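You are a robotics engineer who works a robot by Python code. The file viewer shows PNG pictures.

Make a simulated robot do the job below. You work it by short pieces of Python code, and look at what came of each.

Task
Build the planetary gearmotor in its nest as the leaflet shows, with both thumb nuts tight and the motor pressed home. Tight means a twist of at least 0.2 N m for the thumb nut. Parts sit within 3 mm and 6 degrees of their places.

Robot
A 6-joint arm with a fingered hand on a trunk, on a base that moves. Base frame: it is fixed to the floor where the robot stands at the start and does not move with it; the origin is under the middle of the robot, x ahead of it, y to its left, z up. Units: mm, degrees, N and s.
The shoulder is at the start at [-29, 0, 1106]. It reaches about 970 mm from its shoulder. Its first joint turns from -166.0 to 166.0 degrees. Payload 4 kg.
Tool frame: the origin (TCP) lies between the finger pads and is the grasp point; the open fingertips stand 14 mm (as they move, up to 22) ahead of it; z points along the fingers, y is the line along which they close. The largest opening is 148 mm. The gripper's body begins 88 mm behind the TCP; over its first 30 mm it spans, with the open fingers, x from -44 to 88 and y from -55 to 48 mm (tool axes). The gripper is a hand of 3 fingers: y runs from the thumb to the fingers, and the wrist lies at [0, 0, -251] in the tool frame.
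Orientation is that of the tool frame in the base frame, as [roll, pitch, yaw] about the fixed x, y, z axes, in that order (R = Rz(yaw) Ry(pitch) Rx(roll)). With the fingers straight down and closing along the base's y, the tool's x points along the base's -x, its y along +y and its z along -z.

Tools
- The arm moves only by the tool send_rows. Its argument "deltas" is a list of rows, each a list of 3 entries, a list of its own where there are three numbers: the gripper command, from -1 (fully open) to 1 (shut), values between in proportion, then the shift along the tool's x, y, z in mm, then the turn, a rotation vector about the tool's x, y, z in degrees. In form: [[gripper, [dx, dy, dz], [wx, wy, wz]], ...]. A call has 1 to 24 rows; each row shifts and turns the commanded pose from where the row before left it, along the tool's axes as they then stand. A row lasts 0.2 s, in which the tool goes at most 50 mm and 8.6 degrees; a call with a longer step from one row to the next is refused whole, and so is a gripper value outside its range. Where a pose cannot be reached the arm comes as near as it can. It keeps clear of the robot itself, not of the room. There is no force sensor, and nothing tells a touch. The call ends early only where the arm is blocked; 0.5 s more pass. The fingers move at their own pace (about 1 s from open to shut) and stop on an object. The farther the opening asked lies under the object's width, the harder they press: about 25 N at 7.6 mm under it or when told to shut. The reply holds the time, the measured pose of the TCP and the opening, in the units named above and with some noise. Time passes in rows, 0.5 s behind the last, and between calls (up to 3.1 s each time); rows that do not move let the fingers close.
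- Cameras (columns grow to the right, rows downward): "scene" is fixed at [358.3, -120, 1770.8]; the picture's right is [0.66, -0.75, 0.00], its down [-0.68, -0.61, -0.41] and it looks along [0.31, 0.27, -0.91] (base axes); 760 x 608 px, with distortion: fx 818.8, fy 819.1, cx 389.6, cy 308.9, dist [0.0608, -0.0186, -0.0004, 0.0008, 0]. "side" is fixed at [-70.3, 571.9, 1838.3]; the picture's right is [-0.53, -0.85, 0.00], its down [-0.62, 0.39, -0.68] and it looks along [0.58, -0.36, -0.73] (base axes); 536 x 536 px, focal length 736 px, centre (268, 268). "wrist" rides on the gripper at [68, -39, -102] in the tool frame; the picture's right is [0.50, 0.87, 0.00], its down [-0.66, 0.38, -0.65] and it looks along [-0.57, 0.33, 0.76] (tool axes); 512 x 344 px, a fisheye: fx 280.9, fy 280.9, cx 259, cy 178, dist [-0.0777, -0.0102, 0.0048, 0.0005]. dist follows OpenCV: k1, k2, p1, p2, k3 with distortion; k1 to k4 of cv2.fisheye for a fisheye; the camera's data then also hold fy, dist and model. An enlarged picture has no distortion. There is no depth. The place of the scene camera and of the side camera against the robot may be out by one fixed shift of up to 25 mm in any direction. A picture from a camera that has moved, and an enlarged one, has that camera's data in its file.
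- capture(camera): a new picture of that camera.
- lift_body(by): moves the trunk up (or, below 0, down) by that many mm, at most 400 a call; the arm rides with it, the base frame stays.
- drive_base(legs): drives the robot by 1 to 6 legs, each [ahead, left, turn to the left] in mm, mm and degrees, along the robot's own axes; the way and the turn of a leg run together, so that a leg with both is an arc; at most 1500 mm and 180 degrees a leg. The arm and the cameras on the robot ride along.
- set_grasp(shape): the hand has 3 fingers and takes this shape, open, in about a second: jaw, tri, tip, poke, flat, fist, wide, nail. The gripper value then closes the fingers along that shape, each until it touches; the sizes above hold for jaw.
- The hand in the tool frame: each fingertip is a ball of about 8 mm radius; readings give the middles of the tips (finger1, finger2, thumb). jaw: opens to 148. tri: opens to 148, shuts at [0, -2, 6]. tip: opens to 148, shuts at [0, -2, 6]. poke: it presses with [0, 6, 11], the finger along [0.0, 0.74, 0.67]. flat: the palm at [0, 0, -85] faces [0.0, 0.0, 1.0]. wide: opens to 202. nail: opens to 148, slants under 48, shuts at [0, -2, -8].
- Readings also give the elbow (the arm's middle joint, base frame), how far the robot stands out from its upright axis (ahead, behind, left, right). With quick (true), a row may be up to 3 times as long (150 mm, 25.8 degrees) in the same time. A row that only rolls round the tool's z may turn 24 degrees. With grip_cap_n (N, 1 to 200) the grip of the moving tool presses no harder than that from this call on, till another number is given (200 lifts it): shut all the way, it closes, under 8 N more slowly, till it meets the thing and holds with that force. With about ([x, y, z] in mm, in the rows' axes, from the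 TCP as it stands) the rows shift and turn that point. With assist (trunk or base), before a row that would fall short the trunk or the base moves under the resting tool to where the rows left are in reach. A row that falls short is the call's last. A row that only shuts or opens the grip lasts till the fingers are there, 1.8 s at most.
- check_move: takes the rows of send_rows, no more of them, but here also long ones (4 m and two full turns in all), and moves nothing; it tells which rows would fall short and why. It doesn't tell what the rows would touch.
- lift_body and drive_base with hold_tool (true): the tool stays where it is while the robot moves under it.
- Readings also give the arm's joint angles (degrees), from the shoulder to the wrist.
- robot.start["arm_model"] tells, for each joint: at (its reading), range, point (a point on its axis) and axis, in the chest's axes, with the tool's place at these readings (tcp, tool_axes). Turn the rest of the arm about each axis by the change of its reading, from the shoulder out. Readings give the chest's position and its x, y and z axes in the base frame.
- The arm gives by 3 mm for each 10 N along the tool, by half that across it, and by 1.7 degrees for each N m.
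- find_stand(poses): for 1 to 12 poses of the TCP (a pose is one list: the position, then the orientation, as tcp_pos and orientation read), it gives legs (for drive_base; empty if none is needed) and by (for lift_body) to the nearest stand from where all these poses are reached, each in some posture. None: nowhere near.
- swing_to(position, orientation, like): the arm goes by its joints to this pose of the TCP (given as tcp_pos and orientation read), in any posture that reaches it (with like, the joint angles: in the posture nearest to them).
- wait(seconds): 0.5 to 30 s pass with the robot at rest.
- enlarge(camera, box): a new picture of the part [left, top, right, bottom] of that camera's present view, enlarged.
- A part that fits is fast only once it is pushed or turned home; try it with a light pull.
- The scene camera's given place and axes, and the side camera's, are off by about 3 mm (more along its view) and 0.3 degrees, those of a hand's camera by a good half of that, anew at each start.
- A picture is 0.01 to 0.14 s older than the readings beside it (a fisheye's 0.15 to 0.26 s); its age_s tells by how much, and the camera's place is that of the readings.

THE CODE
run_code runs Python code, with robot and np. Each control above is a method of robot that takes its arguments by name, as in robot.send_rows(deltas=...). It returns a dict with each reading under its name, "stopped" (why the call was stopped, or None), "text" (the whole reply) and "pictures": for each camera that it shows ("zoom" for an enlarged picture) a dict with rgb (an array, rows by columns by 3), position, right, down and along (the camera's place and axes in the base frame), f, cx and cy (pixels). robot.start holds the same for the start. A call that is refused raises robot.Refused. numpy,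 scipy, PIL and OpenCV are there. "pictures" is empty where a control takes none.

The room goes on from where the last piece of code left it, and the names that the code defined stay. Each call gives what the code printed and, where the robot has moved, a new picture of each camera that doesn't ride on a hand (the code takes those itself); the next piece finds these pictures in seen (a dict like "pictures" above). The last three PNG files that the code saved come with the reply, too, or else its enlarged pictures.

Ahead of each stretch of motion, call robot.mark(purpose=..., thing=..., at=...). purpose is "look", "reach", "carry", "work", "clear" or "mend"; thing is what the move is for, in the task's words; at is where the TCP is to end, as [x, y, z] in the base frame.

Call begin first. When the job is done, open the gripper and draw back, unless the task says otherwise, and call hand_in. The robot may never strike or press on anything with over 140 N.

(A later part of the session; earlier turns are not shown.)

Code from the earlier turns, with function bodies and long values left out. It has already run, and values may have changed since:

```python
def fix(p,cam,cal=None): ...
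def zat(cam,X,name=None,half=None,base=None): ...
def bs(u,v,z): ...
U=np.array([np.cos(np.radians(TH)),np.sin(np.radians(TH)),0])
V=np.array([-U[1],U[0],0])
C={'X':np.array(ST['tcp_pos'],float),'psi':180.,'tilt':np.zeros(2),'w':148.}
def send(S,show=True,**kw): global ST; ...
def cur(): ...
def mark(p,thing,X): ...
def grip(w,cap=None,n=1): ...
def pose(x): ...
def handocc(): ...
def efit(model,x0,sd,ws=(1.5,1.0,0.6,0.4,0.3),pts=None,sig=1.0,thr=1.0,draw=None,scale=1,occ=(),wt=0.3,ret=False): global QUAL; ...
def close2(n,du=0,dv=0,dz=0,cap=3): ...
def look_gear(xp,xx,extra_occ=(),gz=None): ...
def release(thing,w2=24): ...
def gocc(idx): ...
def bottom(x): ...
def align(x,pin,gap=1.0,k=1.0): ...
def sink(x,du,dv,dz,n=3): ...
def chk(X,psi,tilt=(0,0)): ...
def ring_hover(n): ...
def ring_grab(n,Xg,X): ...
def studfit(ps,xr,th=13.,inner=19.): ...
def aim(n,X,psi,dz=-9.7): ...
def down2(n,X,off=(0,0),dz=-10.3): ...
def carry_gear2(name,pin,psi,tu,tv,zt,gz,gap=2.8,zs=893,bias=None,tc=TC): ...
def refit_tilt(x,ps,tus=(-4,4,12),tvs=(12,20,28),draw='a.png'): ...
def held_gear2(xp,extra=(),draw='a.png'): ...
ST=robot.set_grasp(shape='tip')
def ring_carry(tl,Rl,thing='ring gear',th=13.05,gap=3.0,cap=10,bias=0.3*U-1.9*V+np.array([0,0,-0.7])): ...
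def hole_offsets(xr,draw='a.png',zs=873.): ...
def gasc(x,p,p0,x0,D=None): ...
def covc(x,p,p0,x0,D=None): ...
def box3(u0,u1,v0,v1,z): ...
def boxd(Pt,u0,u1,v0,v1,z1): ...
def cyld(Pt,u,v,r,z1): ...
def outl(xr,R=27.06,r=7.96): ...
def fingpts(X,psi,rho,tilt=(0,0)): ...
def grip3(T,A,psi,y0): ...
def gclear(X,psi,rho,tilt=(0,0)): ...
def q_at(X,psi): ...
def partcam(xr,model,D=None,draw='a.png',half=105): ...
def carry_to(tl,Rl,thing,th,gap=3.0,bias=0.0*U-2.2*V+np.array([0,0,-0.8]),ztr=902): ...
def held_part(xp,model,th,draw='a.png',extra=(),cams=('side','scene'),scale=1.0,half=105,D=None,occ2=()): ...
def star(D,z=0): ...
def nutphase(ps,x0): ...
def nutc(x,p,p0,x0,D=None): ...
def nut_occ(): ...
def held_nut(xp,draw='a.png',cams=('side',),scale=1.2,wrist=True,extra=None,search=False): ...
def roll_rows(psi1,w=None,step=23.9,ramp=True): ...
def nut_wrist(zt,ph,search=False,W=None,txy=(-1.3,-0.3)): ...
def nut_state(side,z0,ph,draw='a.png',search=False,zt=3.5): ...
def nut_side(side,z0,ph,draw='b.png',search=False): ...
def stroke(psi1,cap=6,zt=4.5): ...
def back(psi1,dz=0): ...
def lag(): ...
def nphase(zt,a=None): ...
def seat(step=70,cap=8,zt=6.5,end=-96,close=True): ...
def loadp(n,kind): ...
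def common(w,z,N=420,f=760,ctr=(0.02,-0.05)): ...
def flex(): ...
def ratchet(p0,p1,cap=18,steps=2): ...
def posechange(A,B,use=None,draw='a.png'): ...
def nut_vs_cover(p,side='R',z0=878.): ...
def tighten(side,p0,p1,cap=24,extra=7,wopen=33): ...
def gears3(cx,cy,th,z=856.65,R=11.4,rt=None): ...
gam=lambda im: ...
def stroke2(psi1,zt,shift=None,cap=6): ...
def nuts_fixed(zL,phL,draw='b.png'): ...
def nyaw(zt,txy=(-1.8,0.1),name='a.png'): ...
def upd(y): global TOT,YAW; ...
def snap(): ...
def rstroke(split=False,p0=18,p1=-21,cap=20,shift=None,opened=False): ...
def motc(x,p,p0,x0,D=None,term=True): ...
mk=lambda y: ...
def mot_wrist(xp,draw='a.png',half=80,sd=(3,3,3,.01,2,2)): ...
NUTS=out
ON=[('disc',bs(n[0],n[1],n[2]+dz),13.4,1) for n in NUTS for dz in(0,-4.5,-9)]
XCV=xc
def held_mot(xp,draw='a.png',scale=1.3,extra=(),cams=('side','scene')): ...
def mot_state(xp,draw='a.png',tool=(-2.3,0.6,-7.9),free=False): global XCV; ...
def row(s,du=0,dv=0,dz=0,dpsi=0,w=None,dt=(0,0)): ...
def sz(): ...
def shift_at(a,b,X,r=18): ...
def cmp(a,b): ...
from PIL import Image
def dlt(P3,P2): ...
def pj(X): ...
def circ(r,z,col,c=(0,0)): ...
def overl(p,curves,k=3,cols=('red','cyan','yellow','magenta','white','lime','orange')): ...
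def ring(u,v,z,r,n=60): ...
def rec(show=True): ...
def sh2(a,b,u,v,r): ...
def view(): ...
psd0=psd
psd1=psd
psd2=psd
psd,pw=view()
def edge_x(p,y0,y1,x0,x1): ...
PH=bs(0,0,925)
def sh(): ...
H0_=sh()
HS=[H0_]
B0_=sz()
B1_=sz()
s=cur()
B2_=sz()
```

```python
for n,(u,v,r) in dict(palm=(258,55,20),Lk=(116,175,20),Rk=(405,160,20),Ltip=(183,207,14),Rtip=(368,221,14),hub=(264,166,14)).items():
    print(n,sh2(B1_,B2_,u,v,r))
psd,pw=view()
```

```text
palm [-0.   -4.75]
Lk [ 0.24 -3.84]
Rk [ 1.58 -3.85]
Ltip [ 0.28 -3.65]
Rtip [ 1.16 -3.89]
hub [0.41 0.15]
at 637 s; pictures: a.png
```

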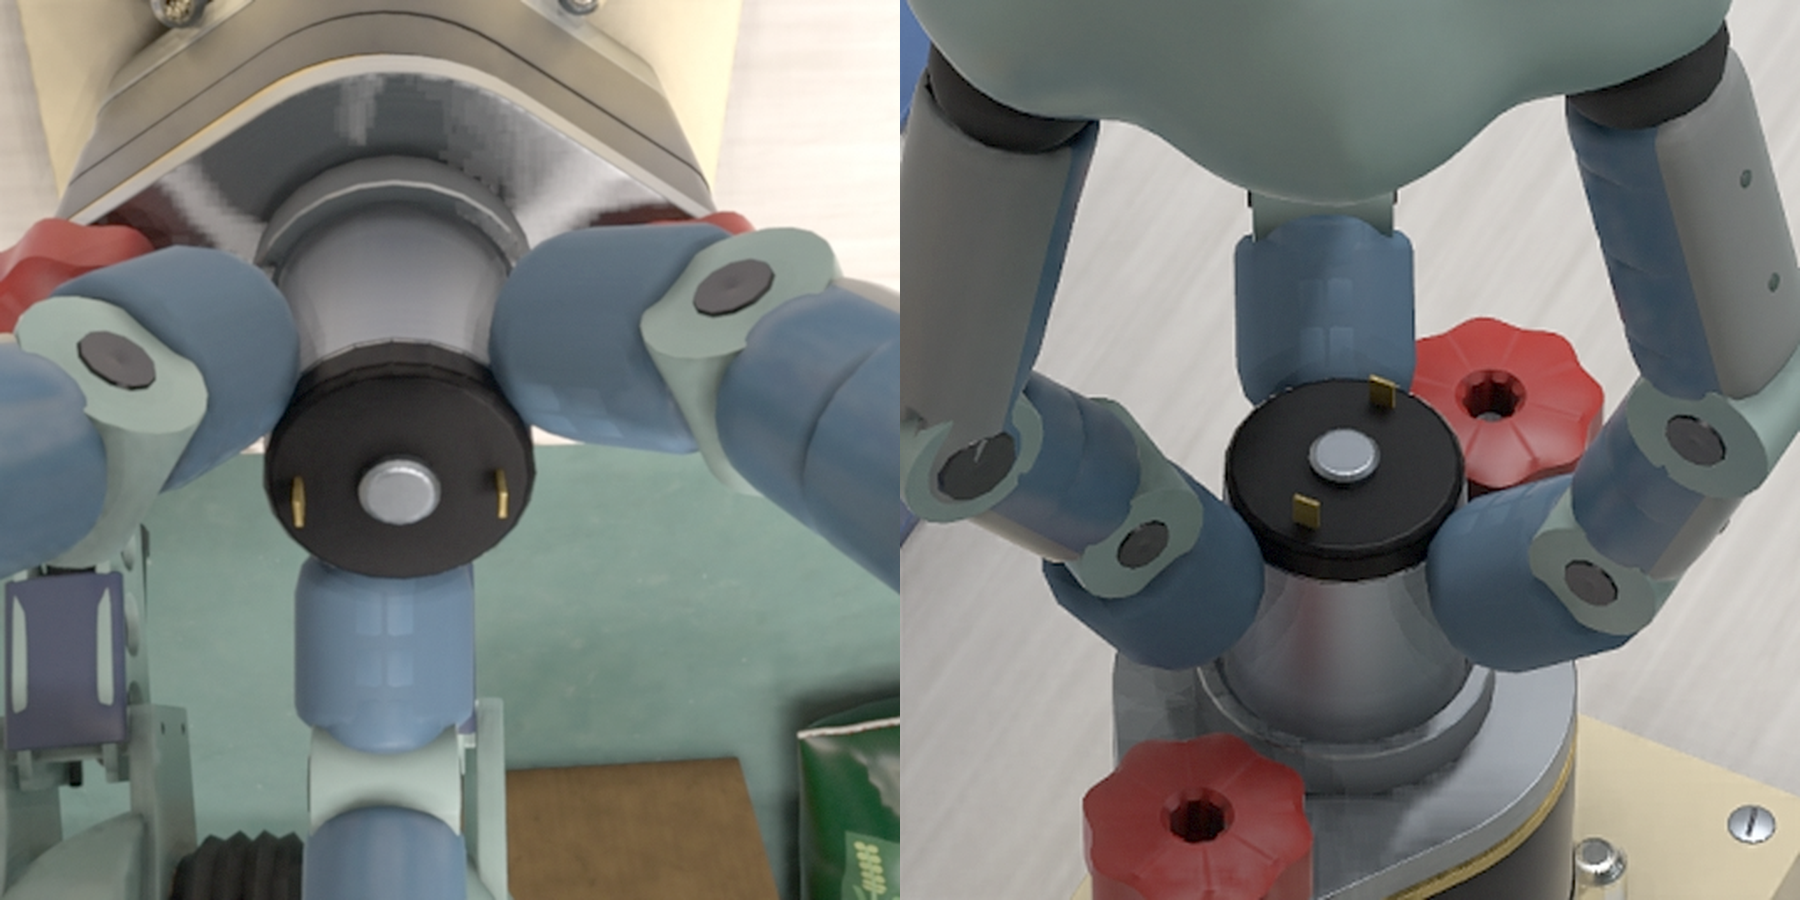

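```python
s=cur(); mark('work','motor',row(s,0,0,2.5)[:3])
send([s,s,row(s,0,0,1.2),row(s,0,0,2.5)],grip_cap_n=6); B3_=sz(); cmp(B2_,B3_)
for n,(u,v,r) in dict(palm=(258,50,20),Lk=(116,171,20),Rk=(405,156,20),Ltip=(183,203,14),Rtip=(368,217,14),hub=(264,166,14)).items():
    print(n,sh2(B2_,B3_,u,v,r))
Image.fromarray(np.hstack([B2_['rgb'],B3_['rgb']])).save('b.png')
```

```text
t=637.9 tb=[ -0.92   0.85 902.  ] psi=-31.5 err(uvz)=[ 0.04 -0.41 -3.49] rot=[ 0.11 -0.18 -0.12] w=22.3 q6=108.8 tips=[[18.0, 9.8, 5.9], [-16.4, 10.2, 6.6], [-0.8, -17.9, 6.0]]
motor top (array([-0.2 , -3.29]), 0.98, 'as dz', 1.39)
left nut (array([-0.46, -3.23]), 0.97, 'as dz', 1.41)
right nut (array([ 0.15, -4.05]), 0.98, 'as dz', 1.76)
ring edge (array([-0.1 , -0.05]), 0.98, 'as dz', 0.02)
palm [-0.95 -4.57]
Lk [ 1.01 -5.68]
Rk [-3.22 -5.64]
Ltip [ 1.28 -5.73]
Rtip [-2.4  -5.13]
hub [-0.25 -3.33]
at 638 s; pictures: scene, side, b.png
```

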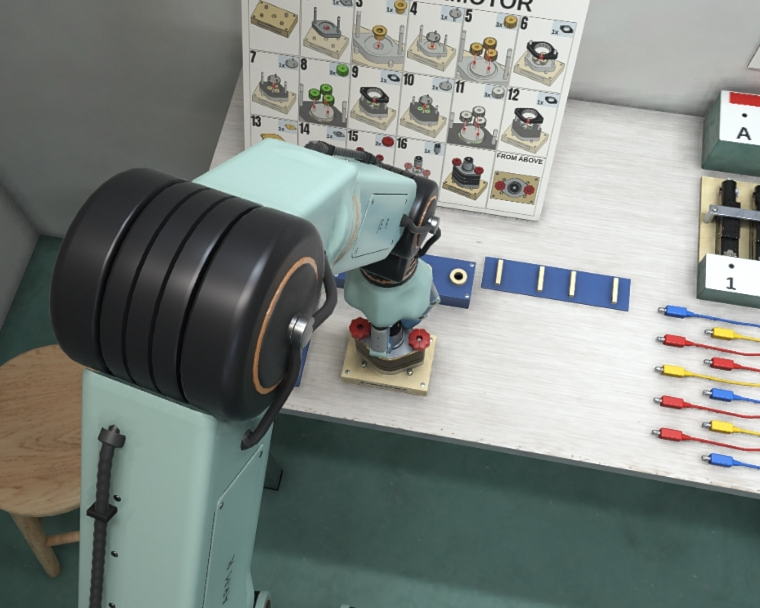

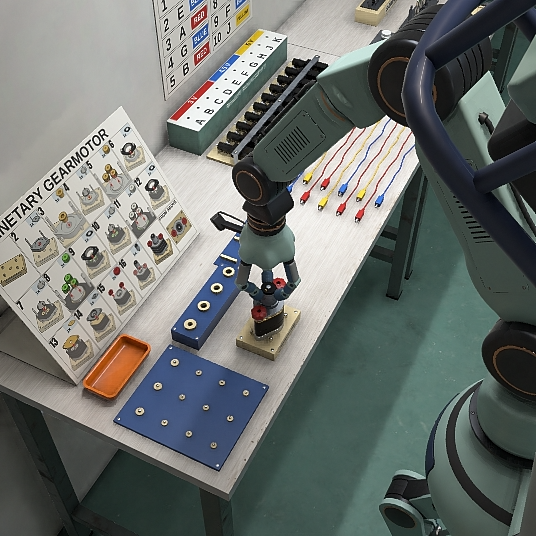

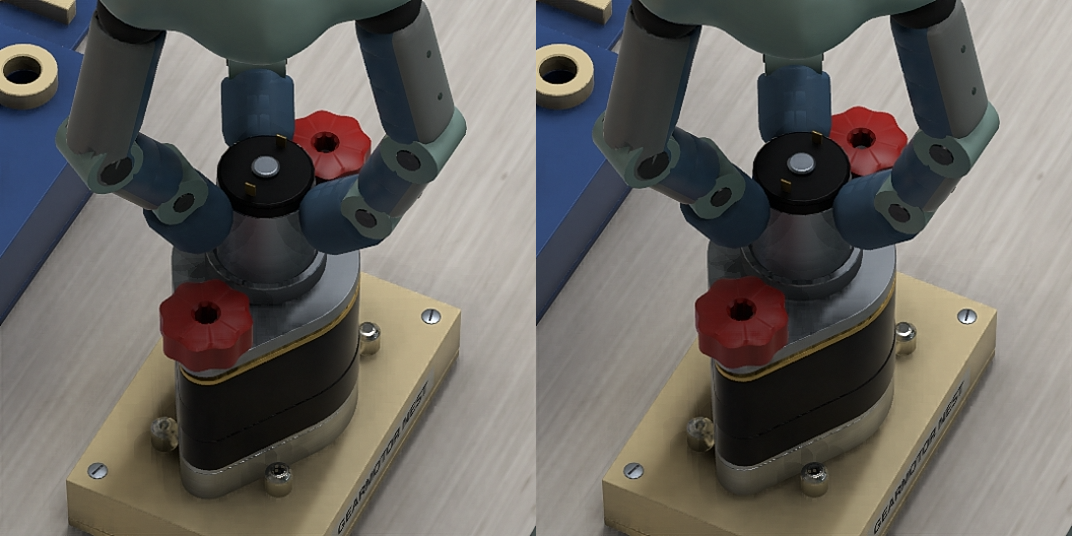

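```python
s=cur(); mark('carry','gearmotor',row(s,0,0,-5.3)[:3])
send([row(s,0,0,-d) for d in (1.5,3,4.3,5.3)],show=False); B4_=sz(); cmp(B2_,B4_)
s=cur(); mark('clear','motor',row(s,0,-25,125)[:3])
send([row(s,0,0,0,w=30),row(s,0,0,0.5,w=40),row(s,0,0,8,w=44),row(s,0,0,24,w=52),row(s,0,-3,50,w=66),row(s,0,-11,80,w=80),row(s,0,-20,108,w=90),row(s,0,-25,125,w=90)])
B5_=sz(); cmp(B0_,B5_)
p1=fix(zat('side',bs(0,0,850),half=50),'side'); p2=fix(zat('scene',bs(0,0,850),half=70),'scene')
Image.fromarray((255*(p1['rgb']/255.)**0.7).astype(np.uint8)).resize((1072,1072),Image.LANCZOS).save('a.png')
Image.fromarray((255*(p2['rgb']/255.)**0.7).astype(np.uint8)).resize((1330,1062),Image.LANCZOS).save('b.png')
```

```text
motor top (array([-0.32, -1.85]), 0.99, 'as dz', 0.78)
left nut (array([-0.36, -2.13]), 0.98, 'as dz', 0.93)
right nut (array([ 0.  , -1.82]), 0.99, 'as dz', 0.79)
ring edge (array([-0.07,  0.09]), 0.98, 'as dz', -0.04)
t=641.7 tb=[   0.28  -23.03 1024.  ] psi=-31.6 err(uvz)=[ 1.24  0.71 -1.19] rot=[ 0.11 -0.18 -0.22] w=89.5 q6=107.9 tips=[[45.2, 26.0, 5.8], [-46.2, 26.5, 5.4], [-0.2, -52.9, 5.8]]
motor top (array([ 0.04, -1.8 ]), 0.98, 'as dz', 0.76)
left nut (array([-0.26, -1.05]), 0.81, 'as dz', 0.46)
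right nut (array([ -5.62, -11.32]), 0.54, 'as dz', 4.91)
ring edge (array([ 0.12, -0.13]), 0.98, 'as dz', 0.06)
at 642 s; pictures: scene, side, a.png, b.png
```

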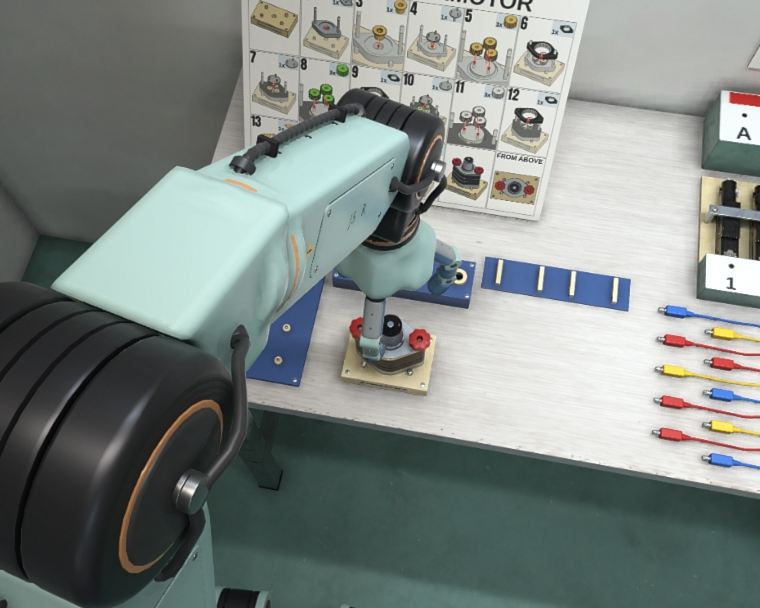

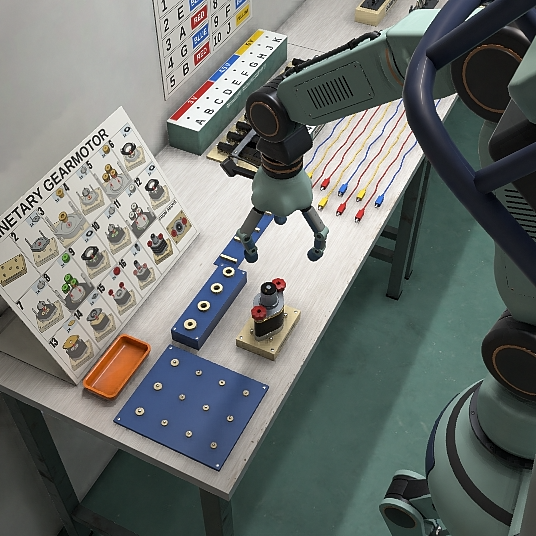

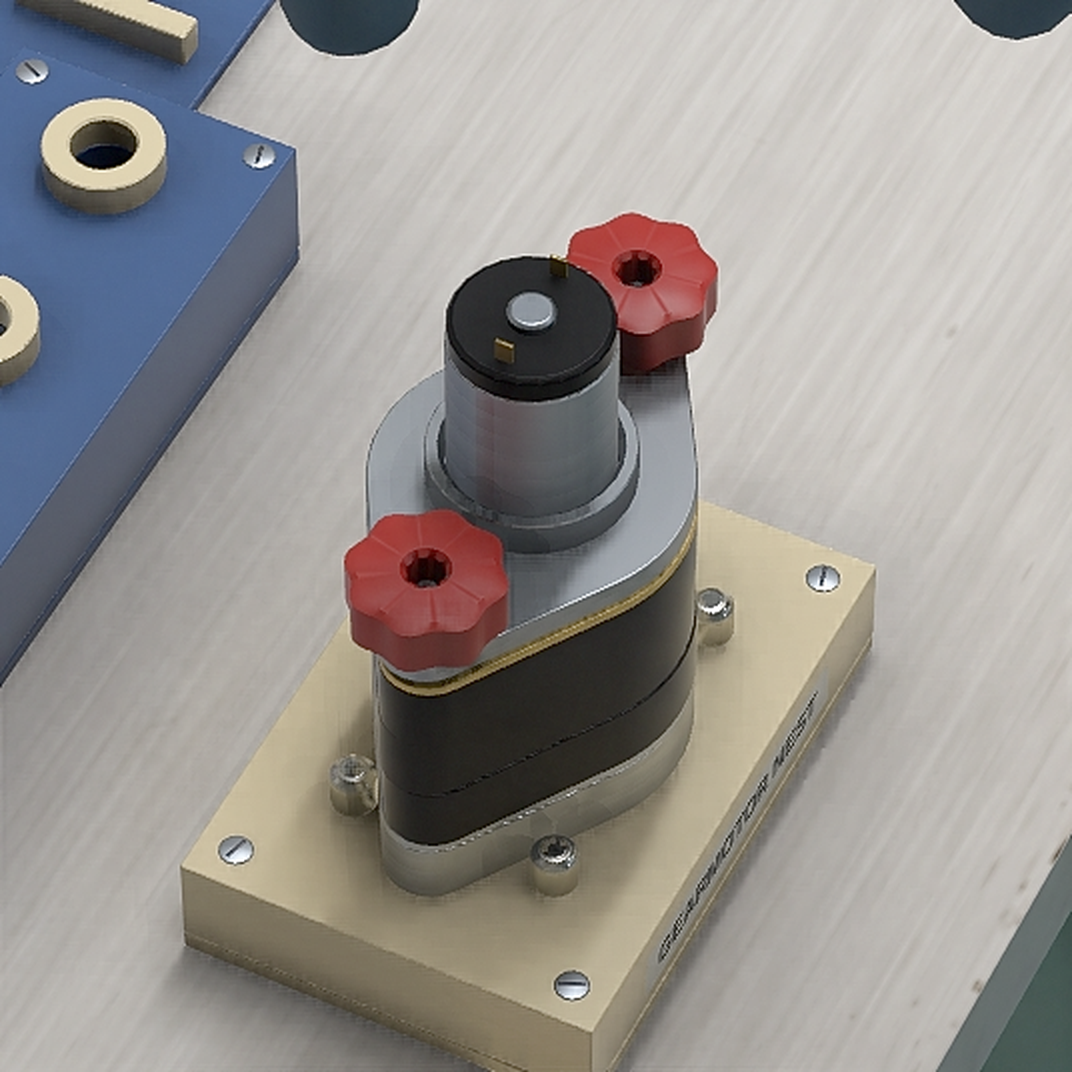

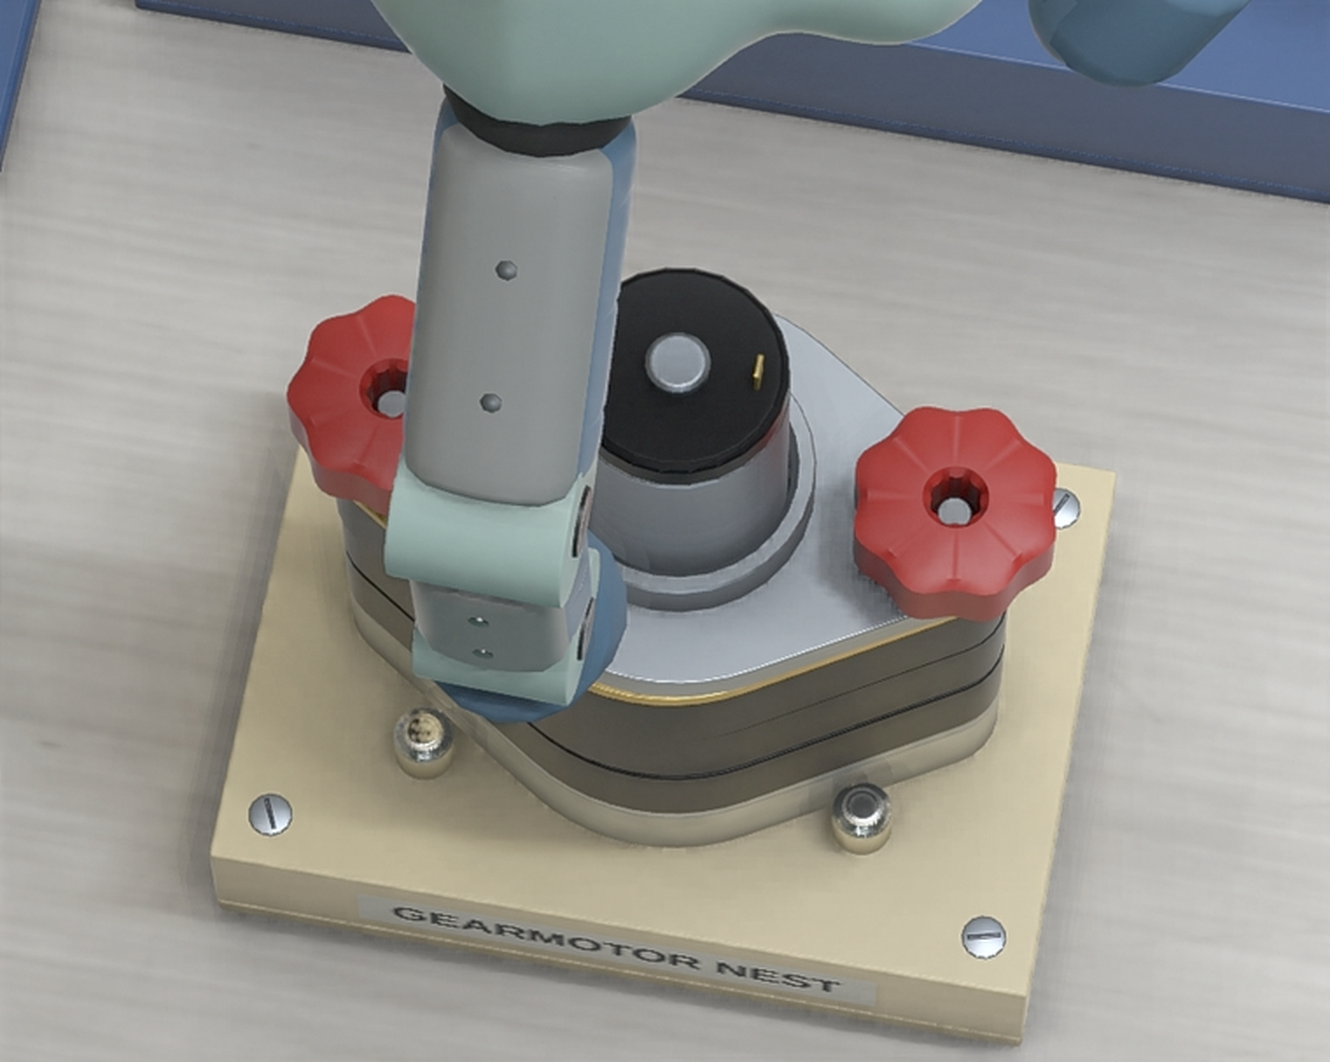

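```python
ps=fix(zat('side',bs(0,0,865),half=42),'side'); pc=fix(zat('scene',bs(0,0,865),half=60),'scene')
O=handocc()
M0=np.r_[0.7,0.8,900.6,0,0,0]
def rig(x0,y):
    a=np.radians(y[3]); tu,tv=np.radians(y[4:6]); h=x0[2]-803.2
    return x0+np.r_[y[0]-a*x0[1]+tv*h,y[1]+a*x0[0]-tu*h,y[2]+tu*x0[1]-tv*x0[0],y[3],y[4],y[5]]
T0=pose(M0); mo=[('disc',T0([0,0,-z]),14.,1.) for z in(0,9,18,27,36)]; nn=[('disc',bs(n[0],n[1],n[2]+dz),12.,5.) for n in NUTS for dz in(0,-4.5,-9)]
def mdl(y):
    out=[]
    for p in (ps,pc):
        cs=[]
        for i,n in enumerate(NUTS): cs+=nutc(rig(n,y)+np.r_[0,0,y[8+i],y[6+i],0,0],p,p,n)
        cs+=covc(rig(XCV,y),p,p,XCV)[:2]
        out.append((p,cs))
    return out
y=efit(mdl,np.zeros(10),[1.5,1.5,1.5,2,.3,.3,4,4,.1,.1],ws=(2,1.5,1,.6,.4,.3),occ=O+mo,draw='a.png',scale=1.6)
print('stack shift u,v,z,yaw,tilts | nut turn | nut dz',y,QUAL)
m=efit(lambda x:[(p,motc(x,p,p,M0)) for p in (ps,pc)],rig(M0,y),[2,2,2,.01,2,2],ws=(1.5,1,.6,.4,.3),occ=O+ON)
print('motor',m,QUAL,'cover',rig(XCV,y))
a=robot.start['pictures']['side']['rgb']; b=robot.capture(camera='side')['pictures']['side']['rgb']
Image.fromarray(np.hstack([a,b])).resize((1930,965),Image.LANCZOS).save('b.png')
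```

```text
stack shift u,v,z,yaw,tilts | nut turn | nut dz [ 0.74  0.56  0.12  0.08  0.04  0.01 -0.13 -0.02 -0.05 -0.02] [(479, 0.82), (324, 0.85)]
motor [  1.35   1.23 900.85   0.08   0.8   -1.7 ] [(203, 0.6), (130, 0.65)] cover [  1.16   1.08 863.91  -1.3    0.06   0.07]
at 642 s; pictures: b.png
```

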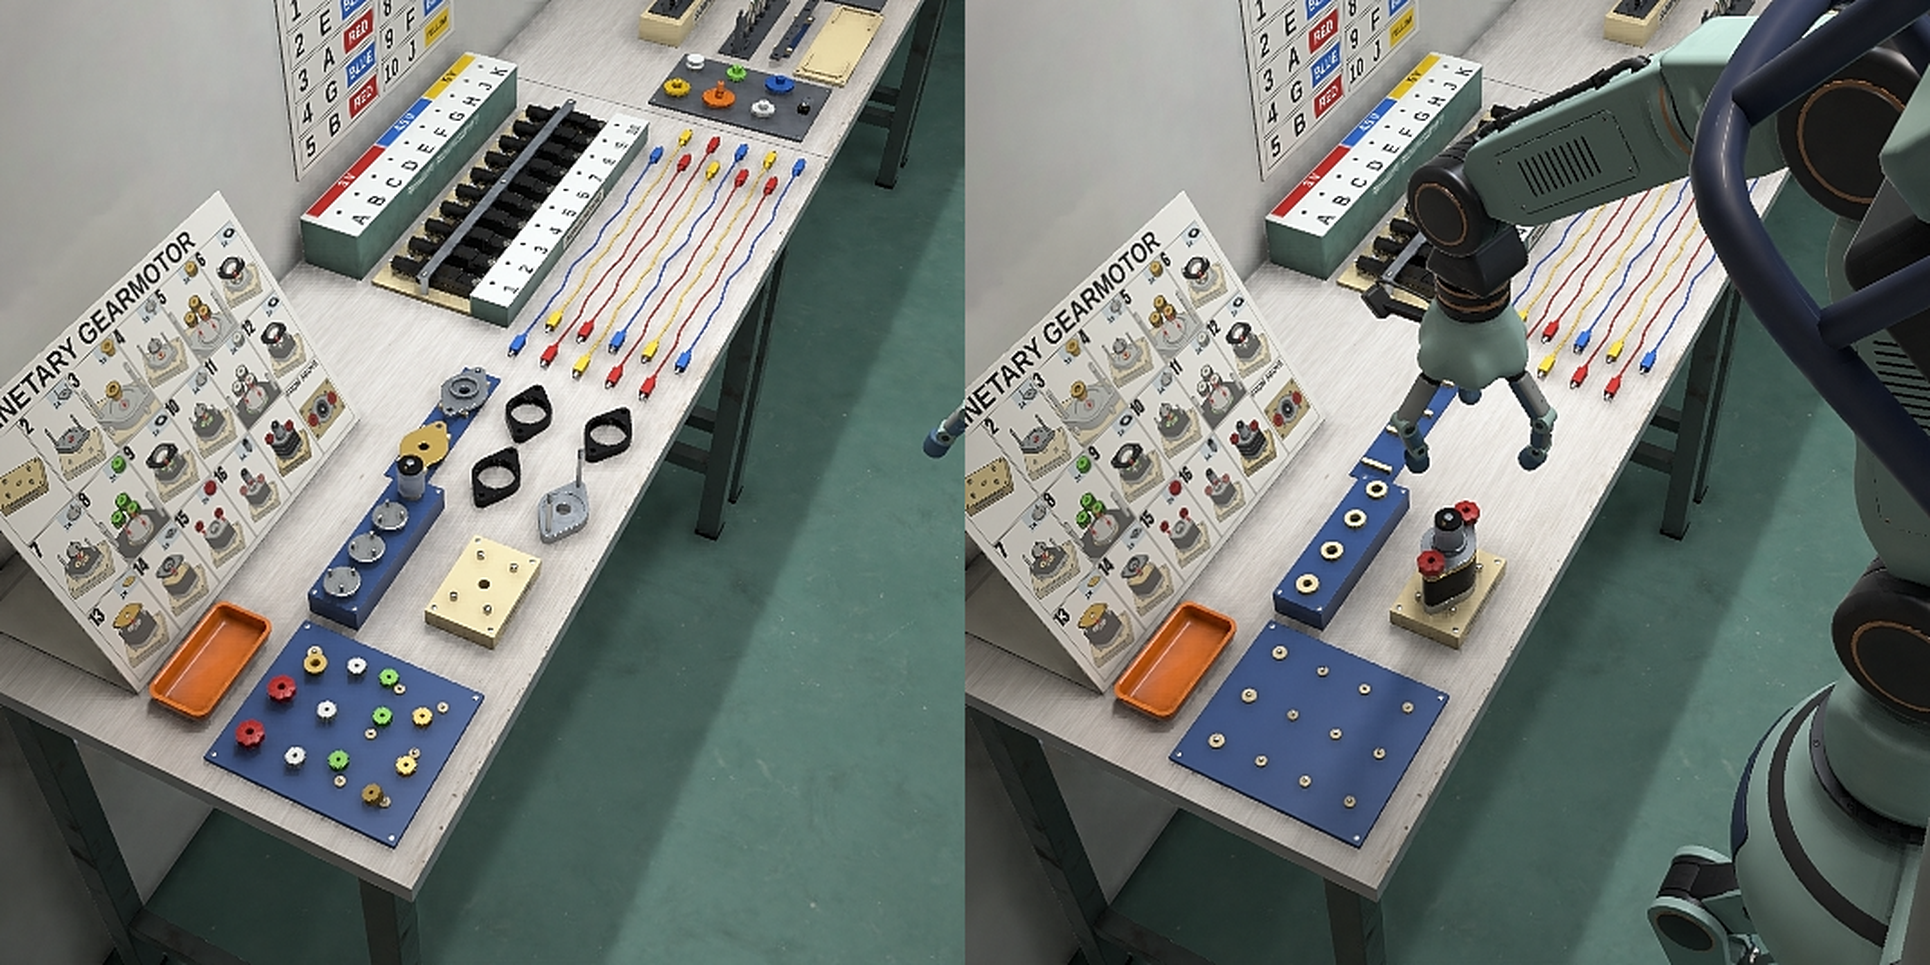

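Request:
hand_in()

```text
Handed in.
```

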